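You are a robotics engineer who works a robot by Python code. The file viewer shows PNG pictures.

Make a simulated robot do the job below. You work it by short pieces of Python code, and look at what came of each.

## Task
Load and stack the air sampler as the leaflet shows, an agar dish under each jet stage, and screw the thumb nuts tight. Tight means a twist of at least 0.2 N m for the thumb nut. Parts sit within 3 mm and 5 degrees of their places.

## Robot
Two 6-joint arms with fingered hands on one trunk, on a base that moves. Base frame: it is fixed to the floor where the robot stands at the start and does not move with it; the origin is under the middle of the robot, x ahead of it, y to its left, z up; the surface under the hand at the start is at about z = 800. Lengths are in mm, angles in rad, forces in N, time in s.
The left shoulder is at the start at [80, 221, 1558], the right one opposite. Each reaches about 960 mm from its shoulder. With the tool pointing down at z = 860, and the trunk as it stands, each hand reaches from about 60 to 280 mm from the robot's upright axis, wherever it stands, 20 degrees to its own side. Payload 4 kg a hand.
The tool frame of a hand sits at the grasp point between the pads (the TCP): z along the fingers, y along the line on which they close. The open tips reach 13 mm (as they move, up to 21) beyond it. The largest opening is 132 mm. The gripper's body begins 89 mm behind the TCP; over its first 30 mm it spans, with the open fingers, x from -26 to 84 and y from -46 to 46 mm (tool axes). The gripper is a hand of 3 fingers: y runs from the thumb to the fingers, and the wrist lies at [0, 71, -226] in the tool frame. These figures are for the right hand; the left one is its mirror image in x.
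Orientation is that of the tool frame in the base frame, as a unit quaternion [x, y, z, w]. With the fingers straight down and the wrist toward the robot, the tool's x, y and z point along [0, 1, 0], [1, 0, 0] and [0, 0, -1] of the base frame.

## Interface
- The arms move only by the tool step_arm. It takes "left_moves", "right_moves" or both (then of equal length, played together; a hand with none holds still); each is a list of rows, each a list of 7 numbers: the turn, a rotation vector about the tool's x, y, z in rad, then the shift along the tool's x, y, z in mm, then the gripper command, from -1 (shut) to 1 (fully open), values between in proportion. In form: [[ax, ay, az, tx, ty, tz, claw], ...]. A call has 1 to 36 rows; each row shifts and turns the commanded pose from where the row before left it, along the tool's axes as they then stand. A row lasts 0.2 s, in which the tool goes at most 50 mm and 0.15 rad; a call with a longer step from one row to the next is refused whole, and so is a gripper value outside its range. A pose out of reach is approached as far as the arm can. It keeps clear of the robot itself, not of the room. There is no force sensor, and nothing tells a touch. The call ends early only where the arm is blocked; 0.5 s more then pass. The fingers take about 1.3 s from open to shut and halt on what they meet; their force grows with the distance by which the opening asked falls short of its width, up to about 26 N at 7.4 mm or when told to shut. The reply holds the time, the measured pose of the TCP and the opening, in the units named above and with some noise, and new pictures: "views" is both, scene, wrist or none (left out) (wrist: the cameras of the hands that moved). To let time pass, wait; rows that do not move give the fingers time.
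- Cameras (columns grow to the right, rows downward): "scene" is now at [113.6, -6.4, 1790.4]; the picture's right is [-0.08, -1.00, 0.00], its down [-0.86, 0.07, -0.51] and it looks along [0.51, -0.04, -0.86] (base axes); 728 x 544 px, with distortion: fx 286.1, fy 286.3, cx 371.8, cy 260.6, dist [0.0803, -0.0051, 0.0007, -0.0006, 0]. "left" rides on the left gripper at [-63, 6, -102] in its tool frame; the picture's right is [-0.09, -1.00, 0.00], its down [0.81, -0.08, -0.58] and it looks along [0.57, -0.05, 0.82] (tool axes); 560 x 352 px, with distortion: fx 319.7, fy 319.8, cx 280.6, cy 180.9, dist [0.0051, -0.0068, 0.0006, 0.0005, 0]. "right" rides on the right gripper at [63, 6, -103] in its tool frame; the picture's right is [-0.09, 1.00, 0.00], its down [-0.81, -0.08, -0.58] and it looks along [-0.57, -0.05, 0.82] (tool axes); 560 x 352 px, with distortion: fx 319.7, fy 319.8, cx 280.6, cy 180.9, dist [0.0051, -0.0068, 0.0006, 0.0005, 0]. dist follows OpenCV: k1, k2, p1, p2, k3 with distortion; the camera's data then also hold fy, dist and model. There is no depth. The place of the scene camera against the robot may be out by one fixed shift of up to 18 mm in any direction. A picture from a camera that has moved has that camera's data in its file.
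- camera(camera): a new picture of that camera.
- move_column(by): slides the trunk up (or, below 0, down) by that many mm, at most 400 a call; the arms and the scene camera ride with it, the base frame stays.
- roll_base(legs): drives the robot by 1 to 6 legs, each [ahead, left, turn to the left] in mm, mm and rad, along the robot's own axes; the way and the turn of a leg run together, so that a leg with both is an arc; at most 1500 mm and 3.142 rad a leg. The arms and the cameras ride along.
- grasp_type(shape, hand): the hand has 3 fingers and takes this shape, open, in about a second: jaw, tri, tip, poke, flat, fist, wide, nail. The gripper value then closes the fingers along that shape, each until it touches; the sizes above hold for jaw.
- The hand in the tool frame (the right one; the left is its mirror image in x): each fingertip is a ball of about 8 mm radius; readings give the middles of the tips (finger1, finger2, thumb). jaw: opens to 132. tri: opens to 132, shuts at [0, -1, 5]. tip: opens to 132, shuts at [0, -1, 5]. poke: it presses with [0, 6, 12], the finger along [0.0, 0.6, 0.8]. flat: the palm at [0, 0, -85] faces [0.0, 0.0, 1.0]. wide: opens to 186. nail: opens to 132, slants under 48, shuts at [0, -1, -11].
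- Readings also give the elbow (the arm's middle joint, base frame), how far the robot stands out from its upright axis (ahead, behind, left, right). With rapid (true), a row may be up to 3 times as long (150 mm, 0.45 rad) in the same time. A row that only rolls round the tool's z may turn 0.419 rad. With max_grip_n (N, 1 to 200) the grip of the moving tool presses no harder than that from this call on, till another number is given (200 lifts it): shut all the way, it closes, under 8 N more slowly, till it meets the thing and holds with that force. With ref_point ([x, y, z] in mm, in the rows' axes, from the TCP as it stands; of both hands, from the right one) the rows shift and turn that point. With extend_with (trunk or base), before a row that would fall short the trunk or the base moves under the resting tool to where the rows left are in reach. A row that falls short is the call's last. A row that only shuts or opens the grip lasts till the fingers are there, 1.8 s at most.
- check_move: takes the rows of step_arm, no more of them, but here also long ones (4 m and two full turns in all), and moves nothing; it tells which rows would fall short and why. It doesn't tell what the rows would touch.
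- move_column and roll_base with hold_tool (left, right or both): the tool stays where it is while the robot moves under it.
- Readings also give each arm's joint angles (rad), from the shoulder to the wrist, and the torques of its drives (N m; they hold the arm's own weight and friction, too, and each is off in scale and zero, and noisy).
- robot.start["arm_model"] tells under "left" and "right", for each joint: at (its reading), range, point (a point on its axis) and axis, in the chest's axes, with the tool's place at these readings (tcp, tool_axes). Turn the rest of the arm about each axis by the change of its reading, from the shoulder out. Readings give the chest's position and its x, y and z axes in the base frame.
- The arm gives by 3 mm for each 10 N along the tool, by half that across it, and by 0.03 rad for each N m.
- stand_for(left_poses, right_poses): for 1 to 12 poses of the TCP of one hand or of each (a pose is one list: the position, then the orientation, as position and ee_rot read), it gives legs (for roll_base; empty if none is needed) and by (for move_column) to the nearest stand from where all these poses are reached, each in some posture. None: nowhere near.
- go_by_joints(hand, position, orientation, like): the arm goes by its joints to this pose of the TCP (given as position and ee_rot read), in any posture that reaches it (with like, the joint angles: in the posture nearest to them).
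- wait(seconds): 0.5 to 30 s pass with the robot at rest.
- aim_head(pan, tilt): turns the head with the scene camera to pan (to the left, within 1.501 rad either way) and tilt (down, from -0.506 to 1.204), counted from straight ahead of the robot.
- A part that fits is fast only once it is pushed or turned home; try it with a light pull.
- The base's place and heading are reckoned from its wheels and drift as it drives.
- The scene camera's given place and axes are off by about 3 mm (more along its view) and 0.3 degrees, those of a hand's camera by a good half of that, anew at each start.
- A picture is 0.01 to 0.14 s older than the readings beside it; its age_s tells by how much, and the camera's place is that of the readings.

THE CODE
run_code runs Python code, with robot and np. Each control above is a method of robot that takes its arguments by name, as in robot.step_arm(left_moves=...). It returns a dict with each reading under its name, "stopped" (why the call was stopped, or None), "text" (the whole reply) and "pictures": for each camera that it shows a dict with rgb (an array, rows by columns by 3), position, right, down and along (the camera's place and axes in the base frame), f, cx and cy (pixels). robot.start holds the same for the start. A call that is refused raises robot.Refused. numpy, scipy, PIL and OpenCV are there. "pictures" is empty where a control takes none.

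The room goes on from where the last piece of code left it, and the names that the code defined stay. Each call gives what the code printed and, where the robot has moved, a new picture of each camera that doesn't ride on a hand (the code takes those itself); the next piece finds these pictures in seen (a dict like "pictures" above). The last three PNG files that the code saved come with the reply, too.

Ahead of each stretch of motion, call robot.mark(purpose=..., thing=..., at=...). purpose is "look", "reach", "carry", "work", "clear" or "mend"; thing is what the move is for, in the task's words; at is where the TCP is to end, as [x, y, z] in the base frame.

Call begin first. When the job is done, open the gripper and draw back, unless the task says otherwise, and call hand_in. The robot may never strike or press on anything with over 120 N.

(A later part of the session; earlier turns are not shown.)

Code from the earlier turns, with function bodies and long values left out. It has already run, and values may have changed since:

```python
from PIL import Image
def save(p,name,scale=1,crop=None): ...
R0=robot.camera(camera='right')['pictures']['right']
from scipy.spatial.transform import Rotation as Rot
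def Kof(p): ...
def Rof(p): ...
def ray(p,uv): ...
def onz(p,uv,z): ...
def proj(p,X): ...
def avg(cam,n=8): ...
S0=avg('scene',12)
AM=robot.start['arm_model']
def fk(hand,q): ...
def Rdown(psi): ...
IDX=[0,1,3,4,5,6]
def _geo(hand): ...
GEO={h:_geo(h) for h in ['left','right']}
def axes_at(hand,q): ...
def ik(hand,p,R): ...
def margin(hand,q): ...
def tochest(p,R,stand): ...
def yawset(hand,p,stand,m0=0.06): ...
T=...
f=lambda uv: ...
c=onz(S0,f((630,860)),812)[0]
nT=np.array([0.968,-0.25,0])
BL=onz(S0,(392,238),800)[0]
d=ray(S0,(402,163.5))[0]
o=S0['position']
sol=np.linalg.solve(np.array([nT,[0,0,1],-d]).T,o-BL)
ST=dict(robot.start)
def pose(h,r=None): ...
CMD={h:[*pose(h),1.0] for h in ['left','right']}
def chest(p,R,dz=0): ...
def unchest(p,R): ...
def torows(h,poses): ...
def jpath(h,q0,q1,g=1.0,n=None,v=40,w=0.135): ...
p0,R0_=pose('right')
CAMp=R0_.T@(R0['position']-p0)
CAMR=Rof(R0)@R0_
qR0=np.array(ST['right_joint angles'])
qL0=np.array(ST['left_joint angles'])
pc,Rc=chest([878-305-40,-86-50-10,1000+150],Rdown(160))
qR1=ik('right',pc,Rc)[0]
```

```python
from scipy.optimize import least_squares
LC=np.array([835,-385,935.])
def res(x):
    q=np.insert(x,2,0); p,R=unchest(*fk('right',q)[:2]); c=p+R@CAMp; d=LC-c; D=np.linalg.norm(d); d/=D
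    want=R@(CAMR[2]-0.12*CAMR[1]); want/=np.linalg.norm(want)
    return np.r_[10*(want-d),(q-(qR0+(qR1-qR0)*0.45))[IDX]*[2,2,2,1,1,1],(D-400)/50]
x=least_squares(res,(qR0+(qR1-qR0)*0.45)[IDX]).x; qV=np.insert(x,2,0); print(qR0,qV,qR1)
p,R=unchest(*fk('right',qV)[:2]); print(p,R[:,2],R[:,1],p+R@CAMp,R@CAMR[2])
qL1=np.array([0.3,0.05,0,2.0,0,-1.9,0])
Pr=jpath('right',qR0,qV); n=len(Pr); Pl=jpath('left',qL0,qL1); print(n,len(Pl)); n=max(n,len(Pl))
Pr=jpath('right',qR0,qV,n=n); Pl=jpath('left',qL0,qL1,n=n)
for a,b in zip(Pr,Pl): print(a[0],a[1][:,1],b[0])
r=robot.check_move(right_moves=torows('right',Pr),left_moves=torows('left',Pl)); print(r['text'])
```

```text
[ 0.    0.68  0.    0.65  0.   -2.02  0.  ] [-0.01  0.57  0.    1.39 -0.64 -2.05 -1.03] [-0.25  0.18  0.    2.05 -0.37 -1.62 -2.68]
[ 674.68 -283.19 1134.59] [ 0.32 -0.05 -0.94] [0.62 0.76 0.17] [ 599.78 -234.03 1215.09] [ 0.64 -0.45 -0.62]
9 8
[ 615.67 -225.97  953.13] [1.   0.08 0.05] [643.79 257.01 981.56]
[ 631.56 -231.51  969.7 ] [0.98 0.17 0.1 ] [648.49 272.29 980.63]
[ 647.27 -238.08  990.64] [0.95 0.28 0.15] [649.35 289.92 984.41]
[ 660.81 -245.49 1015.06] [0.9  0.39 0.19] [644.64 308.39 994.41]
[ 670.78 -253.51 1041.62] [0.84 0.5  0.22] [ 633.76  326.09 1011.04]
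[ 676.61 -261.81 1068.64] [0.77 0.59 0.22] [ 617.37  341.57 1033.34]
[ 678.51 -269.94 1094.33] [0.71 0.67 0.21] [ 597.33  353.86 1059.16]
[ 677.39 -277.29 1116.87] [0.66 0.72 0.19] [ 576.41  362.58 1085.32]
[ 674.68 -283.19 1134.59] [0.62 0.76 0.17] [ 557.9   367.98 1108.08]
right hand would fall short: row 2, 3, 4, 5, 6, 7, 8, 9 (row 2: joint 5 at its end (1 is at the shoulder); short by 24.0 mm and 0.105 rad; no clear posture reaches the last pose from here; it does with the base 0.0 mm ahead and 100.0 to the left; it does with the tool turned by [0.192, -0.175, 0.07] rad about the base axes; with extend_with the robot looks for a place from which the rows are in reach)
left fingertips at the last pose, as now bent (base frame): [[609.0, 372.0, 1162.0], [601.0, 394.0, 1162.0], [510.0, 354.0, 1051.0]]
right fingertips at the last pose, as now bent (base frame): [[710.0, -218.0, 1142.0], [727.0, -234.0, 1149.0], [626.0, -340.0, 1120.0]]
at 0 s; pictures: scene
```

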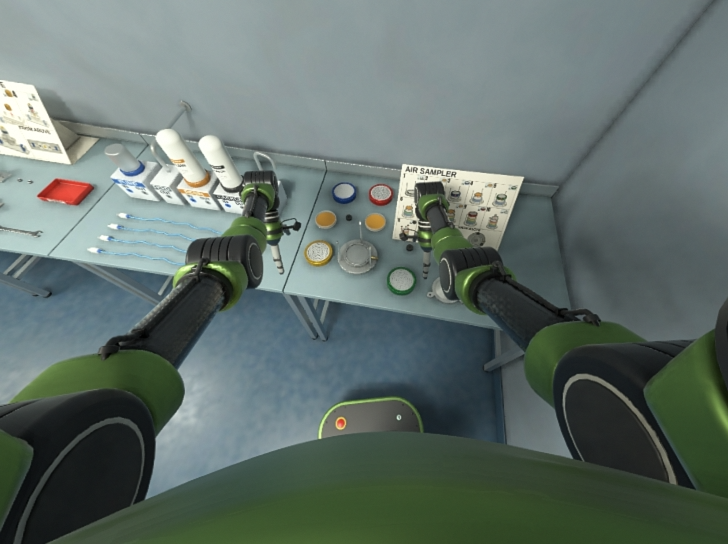

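```python
x0=(qR0+(qR1-qR0)*0.45)[IDX]
x=least_squares(res,x0,bounds=([-2,-2,-2,-3,-1.83,-3],[2,2,3,3,2,3])).x; qV=np.insert(x,2,0); print(qV)
p,R=unchest(*fk('right',qV)[:2]); print(p,R[:,2],R[:,1],p+R@CAMp,R@CAMR[2])
qL1=np.array([0.3,0.02,0,1.95,0,-1.85,0])
n=max(len(jpath('right',qR0,qV)),len(jpath('left',qL0,qL1)))
Pr=jpath('right',qR0,qV,n=n); Pl=jpath('left',qL0,qL1,n=n)
for a,b in zip(Pr,Pl): print(a[0],a[1][:,1],b[0])
r=robot.check_move(right_moves=torows('right',Pr),left_moves=torows('left',Pl)); print(r['text'], r.keys())
```

```text
Traceback (most recent call last):
  File "code8", line 3, in <module>
    x=least_squares(res,x0,bounds=([-2,-2,-2,-3,-1.83,-3],[2,2,3,3,2,3])).x; qV=np.insert(x,2,0); print(qV)
      ~~~~~~~~~~~~~^^^^^^^^^^^^^^^^^^^^^^^^^^^^^^^^^^^^^^^^^^^^^^^^^^^^^^
ValueError: Initial guess is outside of provided bounds
at 0 s; pictures: none, as the robot has not moved
```

```python
x0[4]=-1.8
x=least_squares(res,x0,bounds=([-2,-2,-2,-3,-1.83,-3],[2,2,3,3,2,3])).x; qV=np.insert(x,2,0); print(qV)
p,R=unchest(*fk('right',qV)[:2]); print(p,R[:,2],R[:,1],p+R@CAMp,R@CAMR[2])
qL1=np.array([0.3,0.02,0,1.95,0,-1.85,0])
n=max(len(jpath('right',qR0,qV)),len(jpath('left',qL0,qL1)))
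Pr=jpath('right',qR0,qV,n=n); Pl=jpath('left',qL0,qL1,n=n)
for a,b in zip(Pr,Pl): print(a[0],a[1][:,1],b[0])
r=robot.check_move(right_moves=torows('right',Pr),left_moves=torows('left',Pl)); print(r['text'], r.keys())
```

```text
[-0.02  0.49  0.    1.45 -0.83 -1.83 -1.4 ]
[ 664.52 -307.38 1124.41] [ 0.28 -0.13 -0.95] [ 0.31  0.95 -0.04] [ 580.36 -271.29 1202.64] [ 0.73 -0.32 -0.6 ]
[ 612.22 -224.75  946.93] [1.   0.07 0.04] [640.75 252.92 980.7 ]
[ 623.92 -228.51  954.72] [0.98 0.15 0.09] [643.33 262.35 976.84]
[ 636.09 -232.95  964.81] [0.96 0.25 0.13] [644.67 273.23 974.23]
[ 647.76 -238.07  977.17] [0.92 0.36 0.17] [644.08 285.11 973.67]
[ 658.08 -243.91  991.62] [0.86 0.46 0.2 ] [641.08 297.52 975.82]
[ 666.41 -250.54 1007.79] [0.79 0.57 0.22] [635.39 309.94 981.06]
[ 672.36 -257.96 1025.23] [0.72 0.67 0.21] [627.   321.86 989.52]
[ 675.76 -266.11 1043.41] [0.63 0.75 0.19] [ 616.19  332.83 1001.  ]
[ 676.71 -274.81 1061.76] [0.55 0.82 0.15] [ 603.45  342.5  1014.97]
[ 675.51 -283.74 1079.7 ] [0.48 0.87 0.11] [ 589.52  350.63 1030.66]
[ 672.64 -292.48 1096.57] [0.41 0.91 0.06] [ 575.28  357.13 1047.03]
[ 668.73 -300.53 1111.71] [0.35 0.93 0.  ] [ 561.71  362.04 1062.88]
[ 664.52 -307.38 1124.41] [ 0.31  0.95 -0.04] [ 549.84  365.49 1076.92]
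every row is in reach
left fingertips at the last pose, as now bent (base frame): [[602.0, 369.0, 1129.0], [595.0, 392.0, 1129.0], [500.0, 351.0, 1022.0]]
right fingertips at the last pose, as now bent (base frame): [[675.0, -233.0, 1116.0], [696.0, -240.0, 1123.0], [639.0, -378.0, 1126.0]] dict_keys(['stopped', 'text', 'every row is in reach', 'left fingertips at the last pose, as now bent (base frame)', 'right fingertips at the last pose, as now bent (base frame)', 'pictures'])
at 0 s; pictures: scene
```

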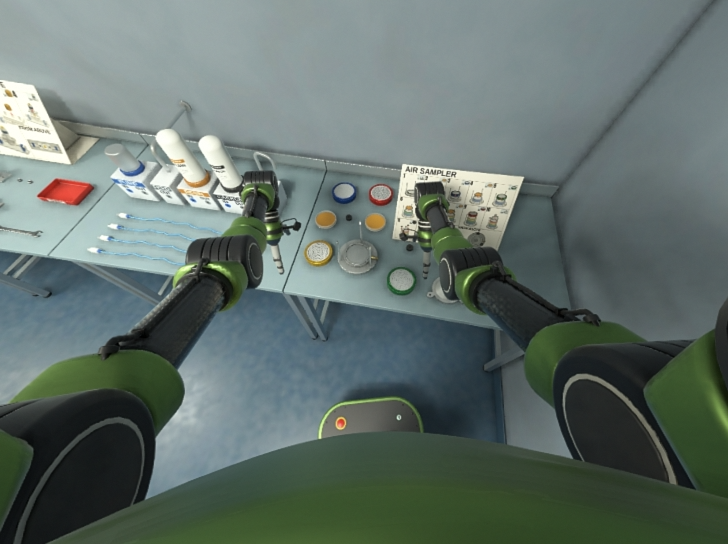

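```python
print(onz(S0,np.array([(460,425),(570,408),(365,405)])/2,800))
qL1=np.array([0.3,0.0,0,2.25,0,-1.85,0])
n=max(len(jpath('right',qR0,qV)),len(jpath('left',qL0,qL1)))
Pr=jpath('right',qR0,qV,n=n); Pl=jpath('left',qL0,qL1,n=n)
r=robot.check_move(right_moves=torows('right',Pr),left_moves=torows('left',Pl)); print(r['text'])
LOG=[]
def run(Pr=None,Pl=None,**kw):
    global ST
    a={}
    if Pr is not None: a['right_moves']=torows('right',Pr)
    if Pl is not None: a['left_moves']=torows('left',Pl)
    r=robot.step_arm(**a,**kw); ST={**ST,**r}; LOG.append({k:v for k,v in r.items() if k!='pictures'})
    for h,P in (('right',Pr),('left',Pl)):
        if P is None: continue
        CMD[h]=[np.array(P[-1][0],float),P[-1][1],P[-1][2]]
        p,R=pose(h); print(h,'t',r['time'],'at',p,'err',p-CMD[h][0],'rot err deg',np.degrees(Rot.from_matrix(R@CMD[h][1].T).as_rotvec()),'w',r[h+'_width'],'q',np.array(r[h+'_joint angles']))
    if r['stopped']: print('STOPPED',r['stopped'])
    return r
low=min(t[2] for t in r['left fingertips at the last pose, as now bent (base frame)'])
if r['every row is in reach'] is not False and low>1110:
    robot.mark(purpose='look',thing='leaflet',at=[float(v) for v in Pr[-1][0]])
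    r=run(Pr,Pl); print(r['text'])
    R1=avg('right',6)
    Image.fromarray(R1['rgb'][::-1,::-1]).resize((1680,1056),Image.LANCZOS).save('r.png')
```

```text
[[1000.6   541.29  800.  ]
 [1033.63  309.01  800.  ]
 [1071.76  749.98  800.  ]]
every row is in reach
left fingertips at the last pose, as now bent (base frame): [[591.0, 366.0, 1269.0], [584.0, 389.0, 1269.0], [522.0, 357.0, 1137.0]]
right fingertips at the last pose, as now bent (base frame): [[675.0, -233.0, 1116.0], [696.0, -240.0, 1123.0], [639.0, -378.0, 1126.0]]
right t 4.0 at [ 661.7 -306.2 1126.9] err [-2.82  1.18  2.49] rot err deg [ 0.    0.17 -0.15] w 132.1 q [-0.02  0.48  0.    1.48 -0.83 -1.84 -1.41]
left t 4.0 at [ 549.8  365.1 1207.7] err [-4.75 -1.85  4.09] rot err deg [-0.14  0.09 -0.3 ] w 132.1 q [ 0.3  -0.01  0.    2.29  0.01 -1.88 -0.01]
time: 4.0
left_position: [549.8, 365.1, 1207.7]
left_ee_rot: [0.508, 0.686, 0.418, 0.311]
left_width: 132.1
left_shape: jaw
left_fingertips: [[-11.6, 73.8, 4.8], [11.6, 74.1, 4.9], [-0.1, -75.1, 3.6]]
left_joint angles: [0.305, -0.009, 0.0, 2.285, 0.007, -1.876, -0.007]
left_joint torques: [0.69, 11.71, 2.49, 8.14, -0.32, 0.57, 0.43]
left_elbow: [114.1, 230.6, 1184.6]
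right_position: [661.7, -306.2, 1126.9]
right_ee_rot: [0.154, 0.976, -0.044, 0.149]
right_width: 132.1
right_shape: jaw
right_fingertips: [[12.5, 74.1, 5.3], [-12.4, 74.4, 5.3], [-0.2, -74.9, 3.5]]
right_joint angles: [-0.019, 0.482, 0.0, 1.484, -0.831, -1.845, -1.41]
right_joint torques: [-0.62, 18.35, 1.61, 9.63, -0.64, 0.33, 0.16]
right_elbow: [283.7, -213.9, 1242.4]
left joints allow a turn about the tool's z of: [2.967, -2.967]
right joints allow a turn about the tool's z of: [0.175, -1.571]
trunk travel left (down, up): [-811.0, 29.0]
robot x, y, heading: [-0.5, 4.2, 0.002]
stands out: [709.0, 290.0, 399.0, 393.0]
chest position: [4.3, -0.2, 1557.9]
chest axes: [[1.0, 0.0, -0.0025], [0.0, 1.0, -0.0002], [0.0025, 0.0002, 1.0]]
head pan, tilt: [-0.084, 1.028]
at 4 s; pictures: scene, r.png
```

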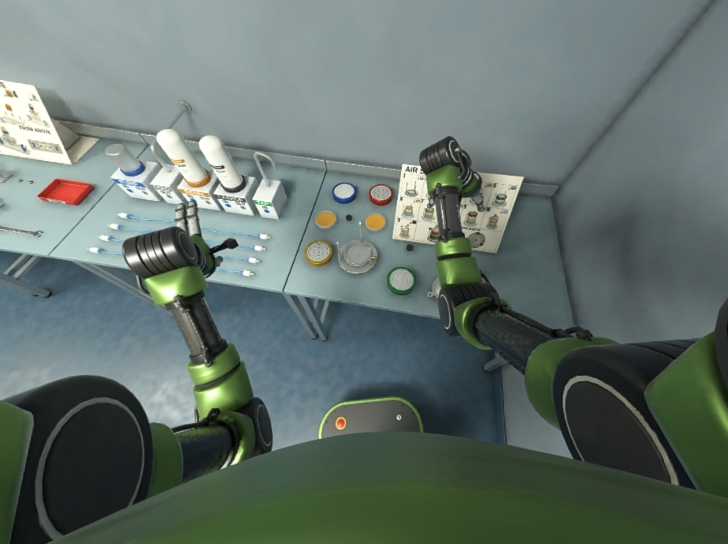

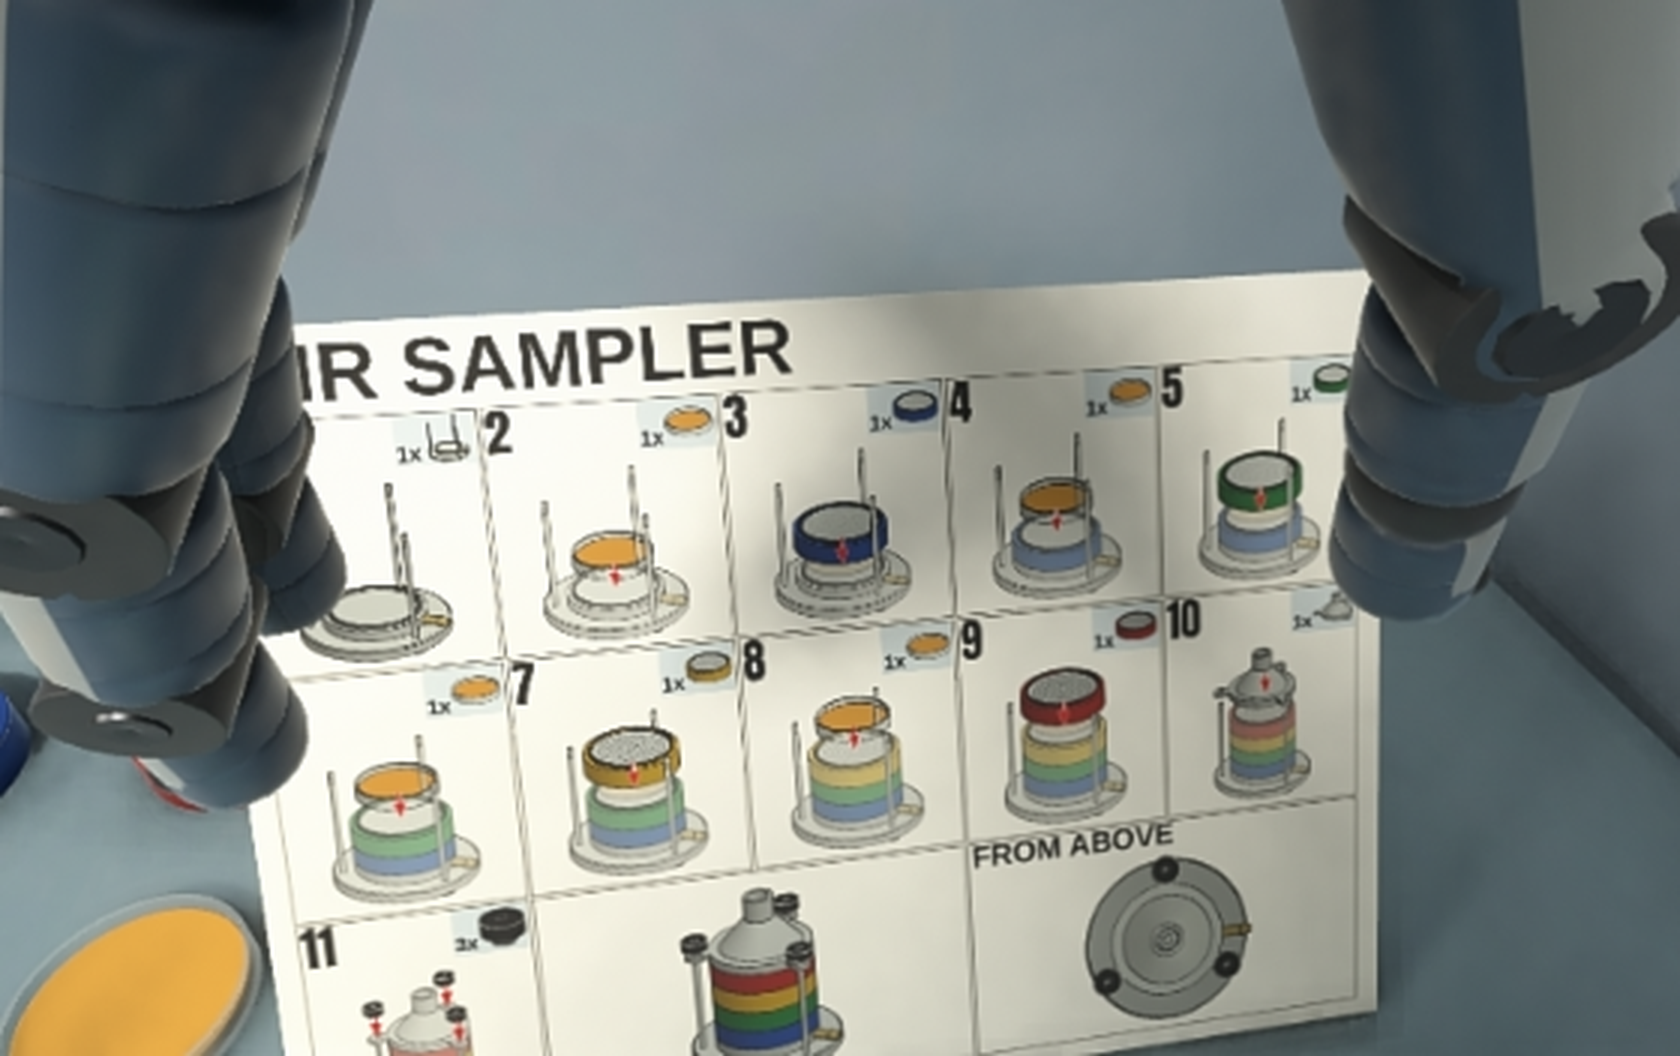

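```python
S1=avg('scene',10)
save(S1,'s.png',4,(250,140,600,350))
Image.fromarray(R1['rgb'][::-1,::-1][230:352,0:180]).resize((180*7,122*7),Image.LANCZOS).save('r.png')
save(S1,'s2.png',4,(0,60,330,320))
```

```text
at 4 s; pictures: s.png, r.png, s2.png
```

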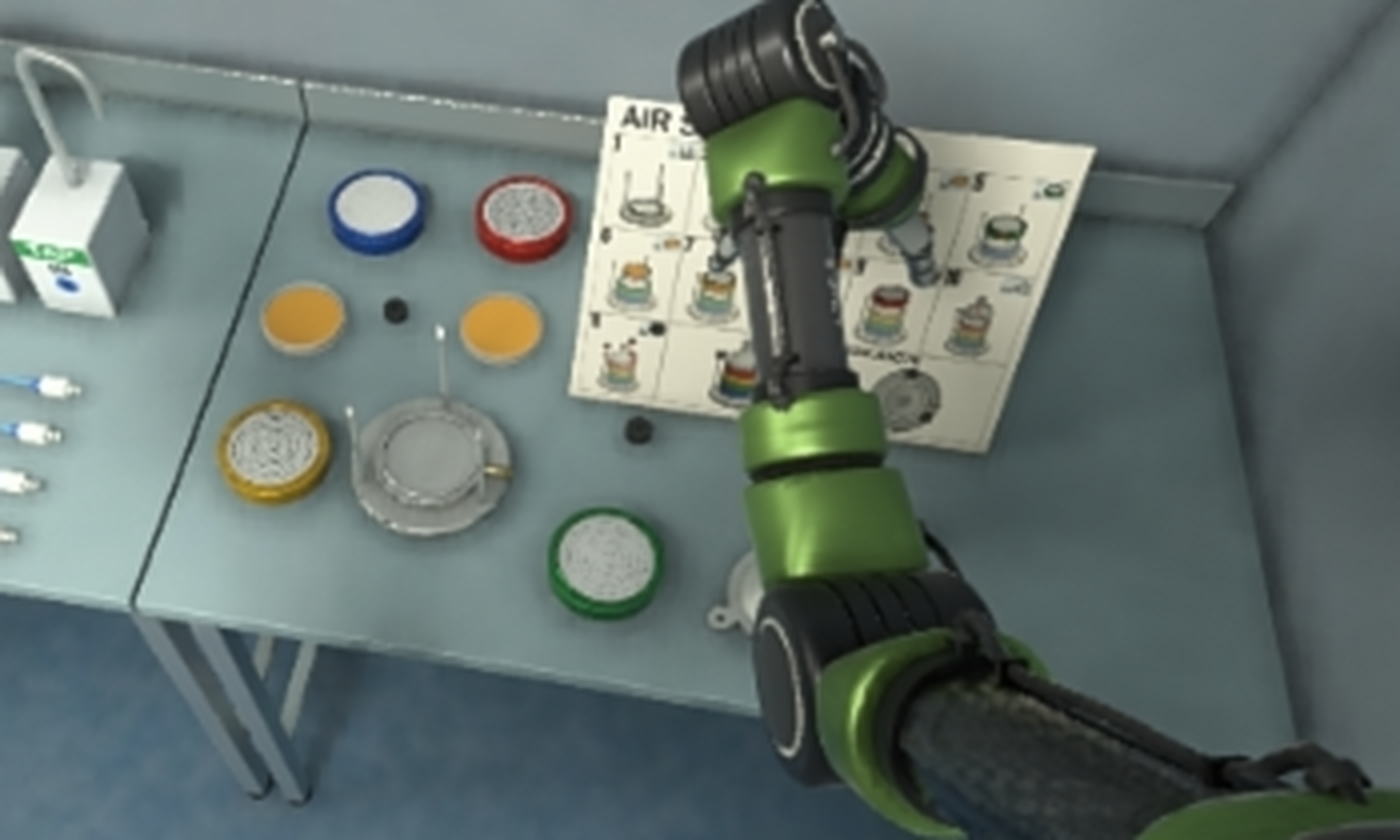

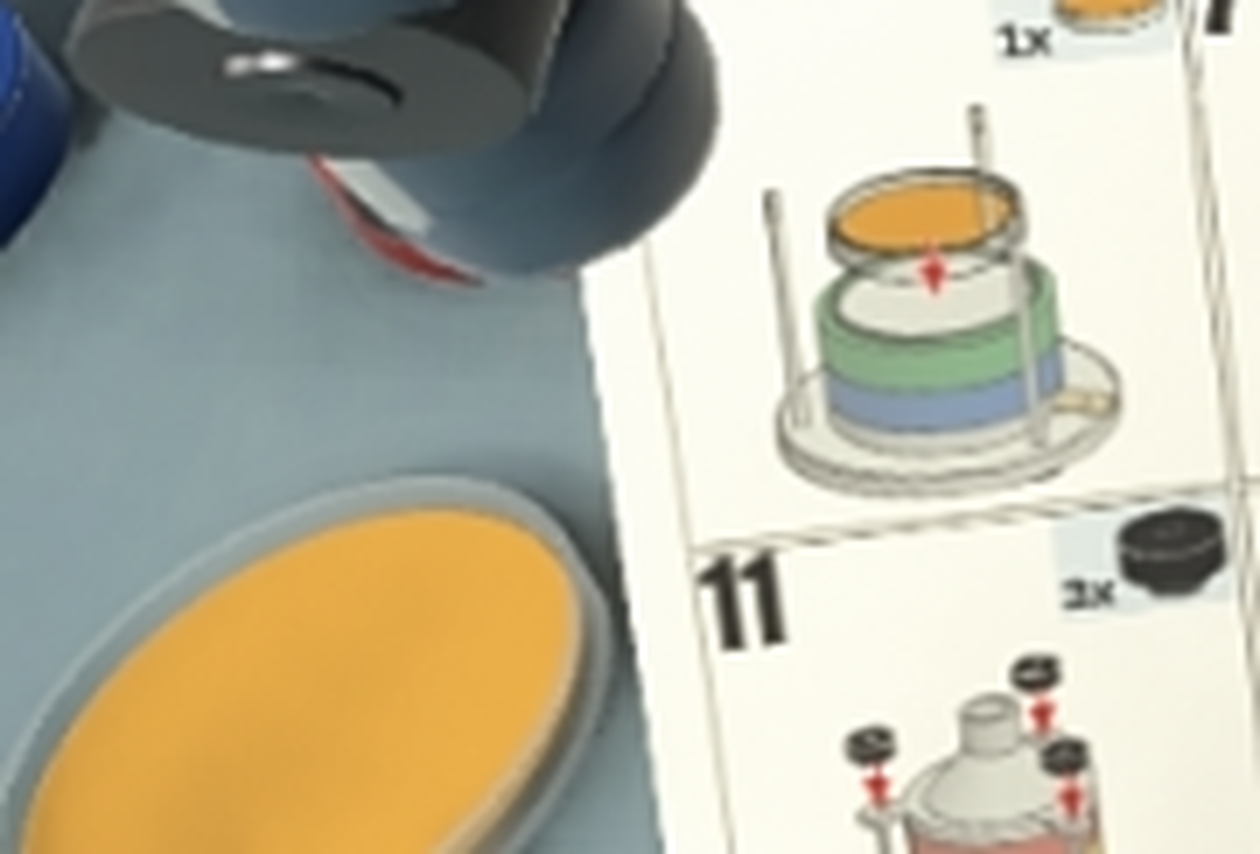

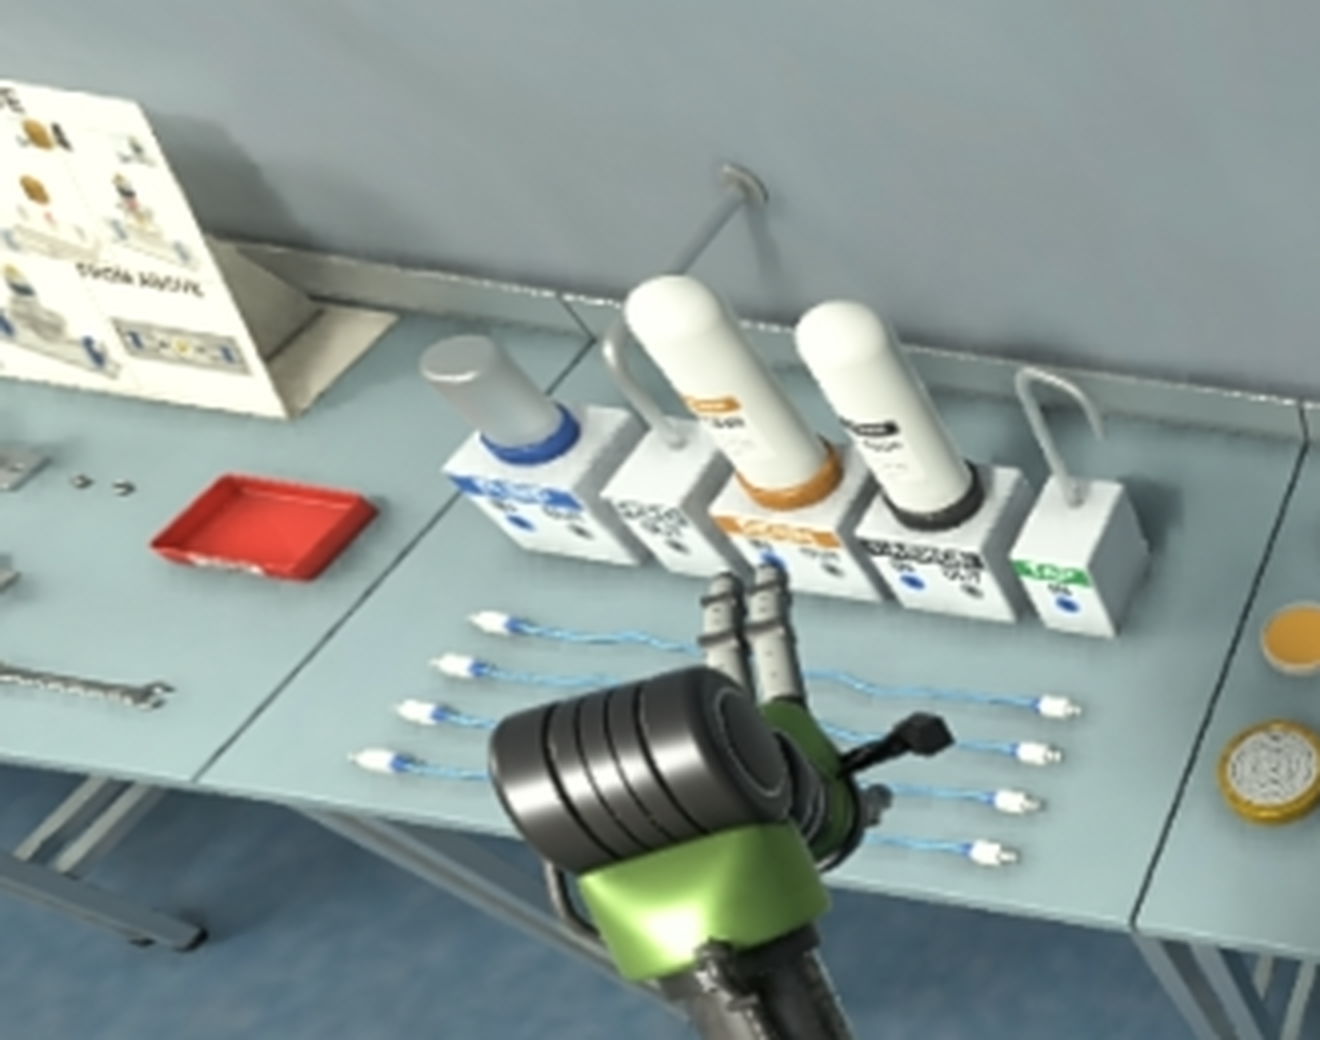

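```python
def circ(c,r,n=200):
    t=np.linspace(0,2*np.pi,n); return np.c_[c[0]+r*np.cos(t),c[1]+r*np.sin(t),np.full(n,c[2])]
g=lambda uv:np.array([559,351])-((np.array(uv,float)+.5)/7-.5+[0,230])
rim=g([(5,790),(100,655),(250,535),(430,477),(520,495),(575,560),(590,640),(540,740),(440,845)])
bot=g([(612,650),(590,740),(490,850)])
for z in [810,815,820,825,830]:
    P=onz(R1,rim,z); s=least_squares(lambda x:np.hypot(P[:,0]-x[0],P[:,1]-x[1])-x[2],[880,-80,45]); 
    zs=np.arange(770,z); e=[abs(np.mean(np.hypot(*(onz(R1,bot,zz)[:,:2]-s.x[:2]).T))-s.x[2]) for zz in zs]
    print(z,s.x,s.fun.std(),'bottom',zs[np.argmin(e)])
print(onz(S1,np.array([(290,415),(398,315)])/4+[0,60],800))
L1=avg('left',4); save(L1,'l.png',2)
im=R1['rgb'][::-1,::-1][200:352,0:130].astype(float); im=np.clip((im-60)*1.6,0,255).astype(np.uint8)
Image.fromarray(im).resize((130*7,152*7),Image.BICUBIC).save('r.png')
```

```text
810 [868.52 -89.31  43.45] 0.9767585876902684 bottom 798
815 [864.84 -91.61  42.9 ] 0.96435687885722 bottom 803
820 [861.17 -93.91  42.35] 0.951955170024176 bottom 808
825 [857.49 -96.22  41.8 ] 0.9395534611911356 bottom 814
830 [853.82 -98.52  41.25] 0.9271517523581498 bottom 819
[[1338.82 1273.32  800.  ]
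 [1516.96 1224.48  800.  ]]
at 4 s; pictures: l.png, r.png
```

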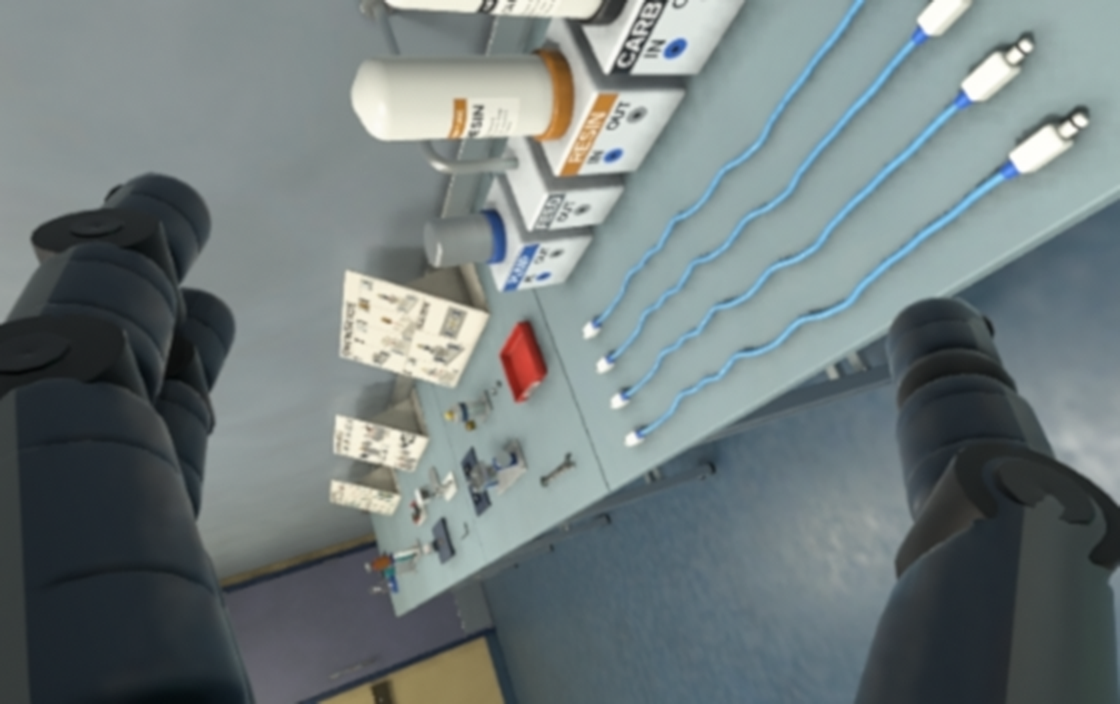

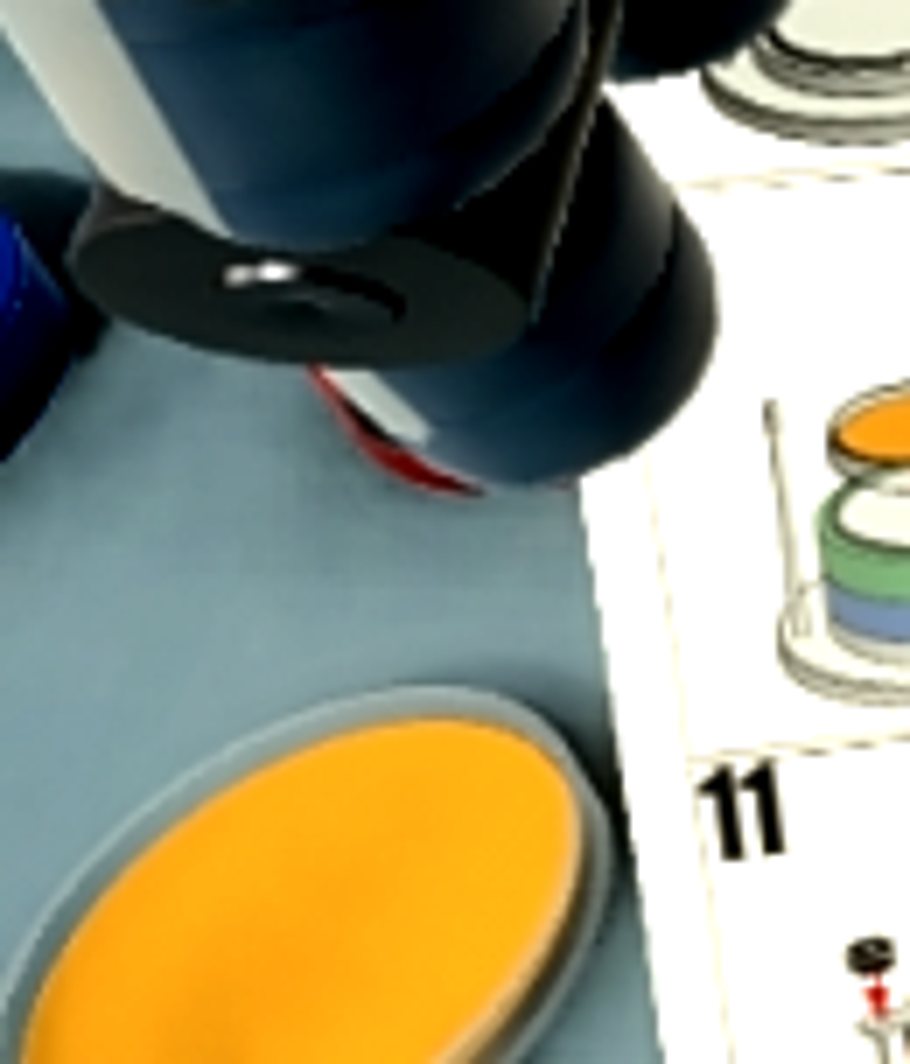

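```python
gf=lambda uv,s=3:np.array([559,351])-((np.array(uv,float)+.5)/s-.5)
def plane(p,a,b):
    d=ray(p,[a,b]); n=np.cross(d[0],d[1]); n/=np.linalg.norm(n); return n,n@p['position']
n1,c1=plane(R1,gf((300,325)),gf((1365,270)))
tT=np.array([0.25,0.968,0])
# leaflet plane from the right camera: right edge and bottom corner
BR=onz(R1,gf((1378,1010)),800)[0]; print('BR',BR,BR@nT,BR@tT)
for uv in [(610,97),(1095,147)]:
    d=ray(S1,np.array(uv)/4+[250,140]-.4)[0]; o=S1['position']-[12,0,0]; X=o+d*(c1-n1@o)/(n1@d); print(X,X@nT,X@tT)
d=ray(R1,gf((1376,268)))[0]; o=R1['position']; X=o+d*(BR@tT-o@tT)/(d@tT); print('TR',X,X@nT)
```

```text
BR [ 665.81 -559.95  800.  ] 784.4907019332509 -375.57804729050156
[ 959.85 -194.18 1043.94] 977.6758996112369 51.995419913651986
[ 853.02 -617.17 1041.42] 980.0101484865766 -384.16212191216005
TR [ 815.5  -598.61 1060.83] 939.0528616894358
at 4 s; pictures: none, as the robot has not moved
```

```python
def upd(r,ride=True):
    "after base/trunk moves: the commanded poses ride along"
    global ST
    old={h:pose(h) for h in CMD}; ST={**ST,**r}; LOG.append({k:v for k,v in r.items() if k!='pictures'})
    for h in CMD:
        p,R=pose(h)
        if ride: CMD[h]=[p,R,CMD[h][2]]
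    print({k:ST[k] for k in ['time','stopped','robot x, y, heading','chest position','right_position','left_position']})
robot.mark(purpose='reach',thing='agar dish',at=[967,-260,1127])
r=robot.roll_base(legs=[[305,46,0]]); upd(r)
R2=avg('right',4); S2=avg('scene',8)
Image.fromarray(R2['rgb'][::-1,::-1]).resize((1400,880),Image.LANCZOS).save('r.png')
save(S2,'s.png',3,(200,170,620,450))
```

```text
{'time': 7.0, 'stopped': None, 'robot x, y, heading': [305.6, 44.6, 0.006], 'chest position': [309.2, 45.1, 1558.2], 'right_position': [966.3, -258.5, 1126.3], 'left_position': [852.1, 411.7, 1207.5]}
at 7 s; pictures: scene, r.png, s.png
```

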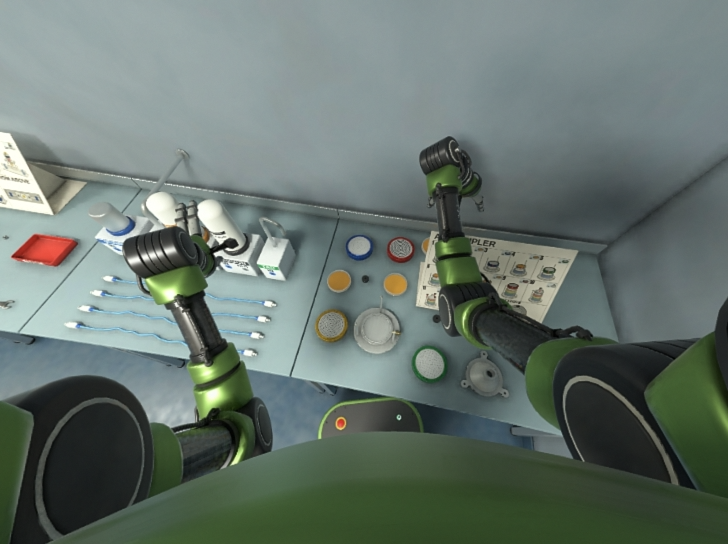

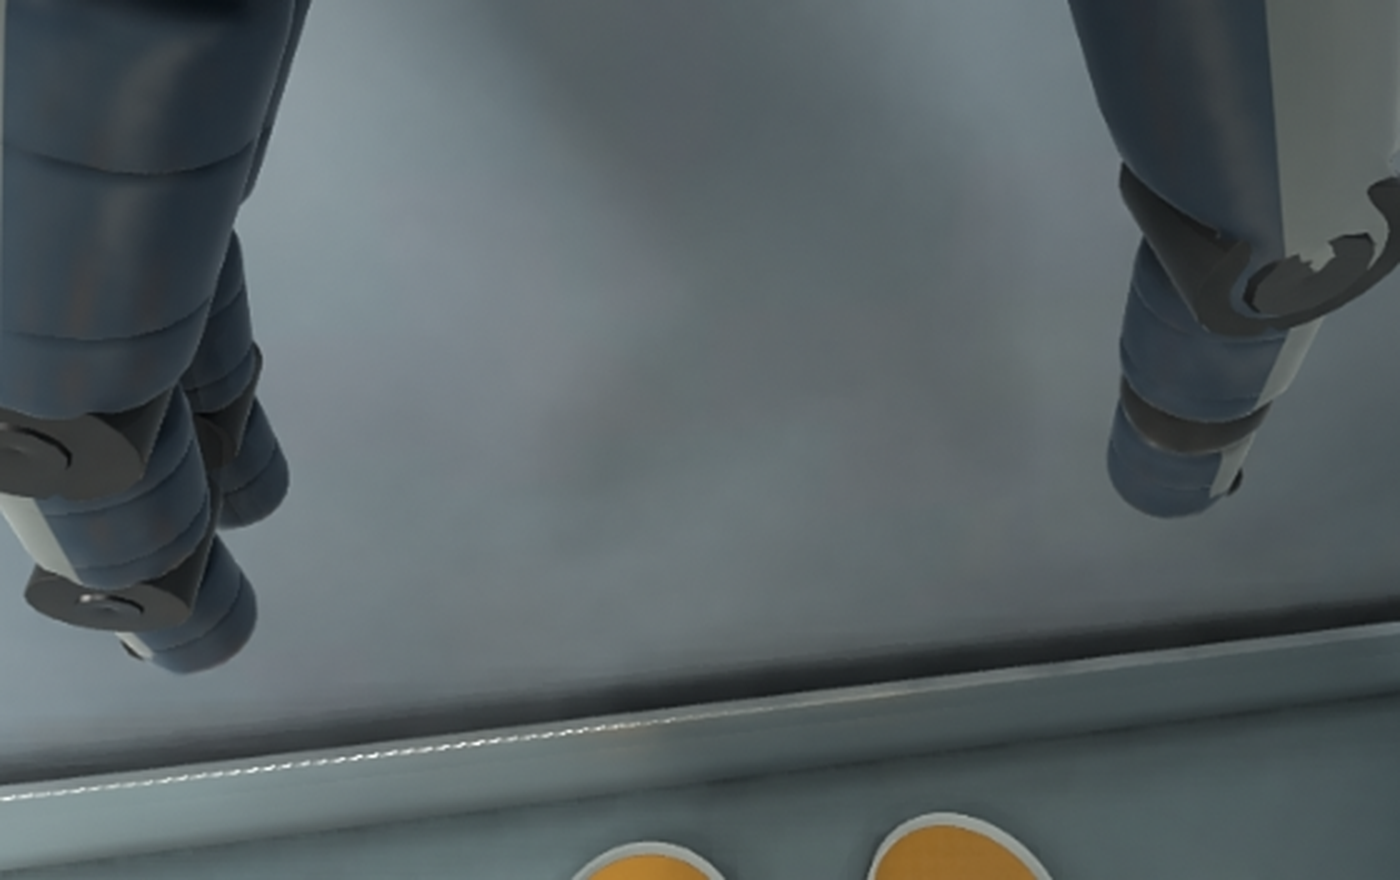

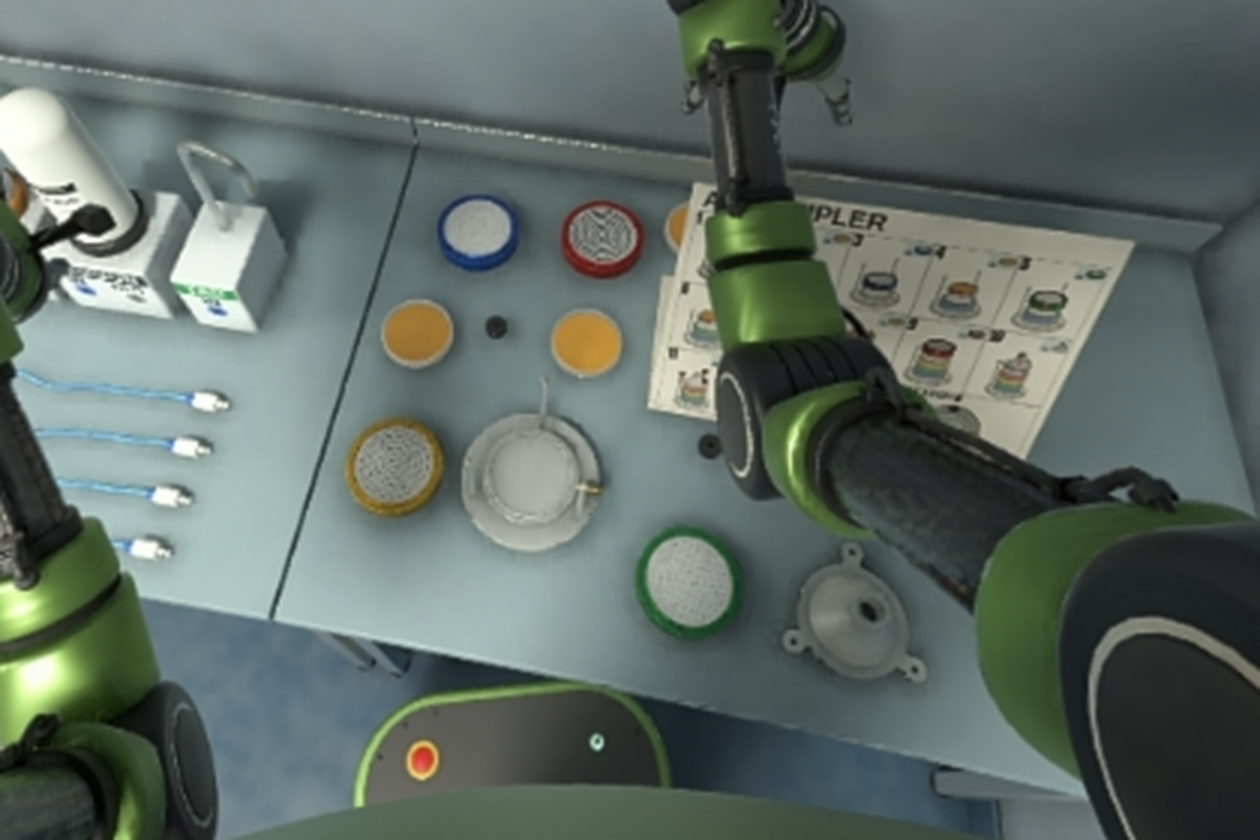

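```python
NT=lambda P:np.c_[np.atleast_2d(P)@nT,np.atleast_2d(P)@tT,np.atleast_2d(P)[:,2]]
for n,uv in [('d3',[(572,878),(600,853),(645,842),(690,852),(724,878)]),('d4',[(868,878),(875,845),(900,822),(945,812),(1000,828),(1052,878)])]:
    P=onz(R2,gf(uv,2.5),812); s=least_squares(lambda x:np.hypot(P[:,0]-x[0],P[:,1]-x[1])-43.5,P.mean(0)[:2]-[30,0]); print(n,s.x,NT(np.r_[s.x,812]),s.fun)
print('upstand foot',NT(onz(R2,gf([(0,868),(600,795),(1400,700)],2.5),797)))
print('bottom of picture',NT(onz(R2,gf([(700,879)],2.5),797)), NT(R2['position']))
h=lambda uv:(np.array(uv,float)+.5)/3-.5+[200,170]
for n,uv,z in [('blue',(478,229),826),('red',(601,233),826),('dishL',(417,332),812),('dishR',(586,342),812),('d3 left edge',(666,230),812),('yel',(394,463),826),('green',(689,578),826),('base',(531,478),815),('nut1',(496,326),812),('nut2',(711,446),812),('leaf BL',(648,408),800),('plate back L',(662,277),802),('ear1',(793,641),808),('ear2',(852,552),808),('ear3',(915,670),808),('back',(417,143),800)]:
    P=onz(S2,h(uv),z); print(n,P,NT(P))
# leaflet's top corners by triangulation of the two scene views
def tri(obs):
    A=np.zeros((3,3)); b=np.zeros(3)
    for p,uv in obs:
        d=ray(p,uv)[0]; M=np.eye(3)-np.outer(d,d); A+=M; b+=M@p['position']
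    X=np.linalg.solve(A,b); return X,[float(np.linalg.norm(proj(p,X)[0]-uv)) for p,uv in obs]
k=lambda uv:(np.array(uv,float)+.5)/4-.5+[250,140]
for a,b in [((610,97),(695,184)),((1095,147),(1135,241)),((569,396),(648,408)),((396,309),(496,326))]:
    X,e=tri([(S1,k(a)),(S2,h(b))]); print(X,NT(X),e)
save(S2,'s.png',10,(380,215,470,320))
```

```text
d3 [1023.19 -263.26] [[1056.26    0.97  812.  ]] [ 0.21  0.59 -0.66 -0.53  0.85]
d4 [ 980.35 -402.74] [[1049.66 -144.76  812.  ]] [ 0.36  1.39 -0.11 -1.12 -0.1   1.57]
upstand foot [[1139.1   305.36  797.  ]
 [1133.54   16.89  797.  ]
 [1121.26 -450.01  797.  ]]
bottom of picture [[1084.64  -28.32  797.  ]] [[ 911.81    4.19 1203.3 ]]
blue [[1064.12   38.01  826.  ]] [[1020.57  302.82  826.  ]]
red [[1044.33 -126.62  826.  ]] [[1042.56  138.51  826.  ]]
dishL [[922.36 124.49 812.  ]] [[861.72 351.09 812.  ]]
dishR [[890.89 -88.38 812.  ]] [[884.48 137.18 812.  ]]
d3 left edge [[1051.1  -218.01  812.  ]] [[1071.97   51.74  812.  ]]
yel [[748.81 152.76 826.  ]] [[686.66 335.07 826.  ]]
green [[ 598.13 -161.31  826.  ]] [[619.32  -6.61 826.  ]]
base [[721.76  -3.18 815.  ]] [[699.46 177.36 815.  ]]
nut1 [[922.71  23.66 812.  ]] [[887.27 253.58 812.  ]]
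nut2 [[ 744.49 -218.12  812.  ]] [[775.2  -25.02 812.  ]]
leaf BL [[ 801.7  -154.47  800.  ]] [[814.66  50.9  800.  ]]
plate back L [[ 983.49 -202.56  802.  ]] [[1002.66   49.79  802.  ]]
ear1 [[ 533.02 -260.7   808.  ]] [[ 581.13 -119.1   808.  ]]
ear2 [[ 616.44 -347.85  808.  ]] [[ 683.68 -182.61  808.  ]]
ear3 [[ 499.44 -376.27  808.  ]] [[ 577.53 -239.37  808.  ]]
back [[1240.65  118.6   800.  ]] [[1171.3   424.97  800.  ]]
[ 930.27 -185.78 1080.25] [[ 946.95   52.73 1080.25]] [0.19222687153050055, 0.22430097888276057]
[ 830.6  -589.36 1075.45] [[ 951.36 -362.85 1075.45]] [0.02733483934808344, 0.033346494603172294]
[ 797.07 -150.61  810.77] [[809.22  53.48 810.77]] [0.41818349008977956, 0.4818344816937511]
[914.86  24.8  826.82] [[879.39 252.72 826.82]] [0.21242169326415417, 0.24223542880596208]
at 7 s; pictures: s.png
```

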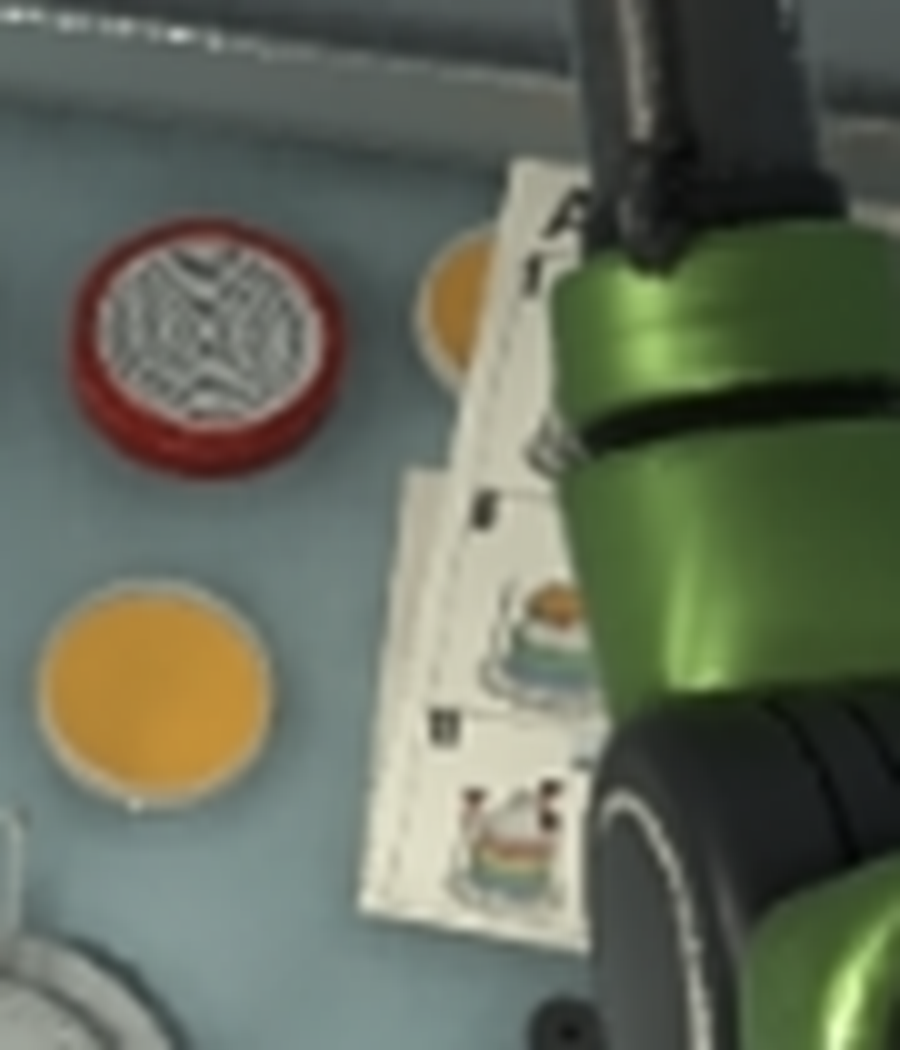

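```python
from PIL import ImageDraw
def draw(p,items,name,scale,crop,flip=False):
    im=Image.fromarray(p['rgb']).crop(crop); im=im.resize((im.width*scale,im.height*scale),Image.LANCZOS); d=ImageDraw.Draw(im)
    for P,col in items:
        uv=(proj(p,P)+.5-np.array(crop[:2]))*scale
        if len(uv)==1: x,y=uv[0]; d.ellipse([x-3,y-3,x+3,y+3],fill=col)
        else: d.line([tuple(u) for u in uv],fill=col,width=1)
    if flip: im=im.rotate(180)
    im.save(name)
def armpts(h,q=None):
    q=np.array(ST[h+'_joint angles']) if q is None else q
    p,R,pts=fk(h,q); ax=axes_at(h,q)
    return [unchest(x,np.eye(3))[0] for x in pts]+[unchest(p,R)[0]],[unchest(np.zeros(3),np.eye(3))[1]@a for a in ax]
def sph(p,c,r):
    d=c-p['position']; d/=np.linalg.norm(d); a=np.cross(d,[0,0.3,1]); a/=np.linalg.norm(a); b=np.cross(d,a); t=np.linspace(0,2*np.pi,40)
    return c+r*(np.outer(np.cos(t),a)+np.outer(np.sin(t),b))
S2c=dict(S2); S2c['position']=S2['position']-[10,0,12]
for h,crop,nm in [('right',(390,120,530,350),'a.png'),('left',(110,180,290,430),'b.png')]:
    P,A=armpts(h); W=P[5]
    it=[(np.array([P[1],P[3],P[4],P[5],P[6],P[7]]),'red'),(np.array([W-A[5]*60,W+A[5]*60]),'cyan'),(sph(S2c,W,50),'yellow'),(sph(S2c,P[3],60),'yellow')]
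    f5=(P[4]-W)/np.linalg.norm(P[4]-W)
    for s,r in [(70,40),(140,30),(230,45)]: it.append((sph(S2c,W+f5*s,r),'white'))
    it.append((sph(S2c,P[6],45),'magenta'))
    draw(S2c,it,nm,5,crop)
save(S2,'s.png',8,(0,125,110,230))
```

```text
at 7 s; pictures: a.png, b.png, s.png
```

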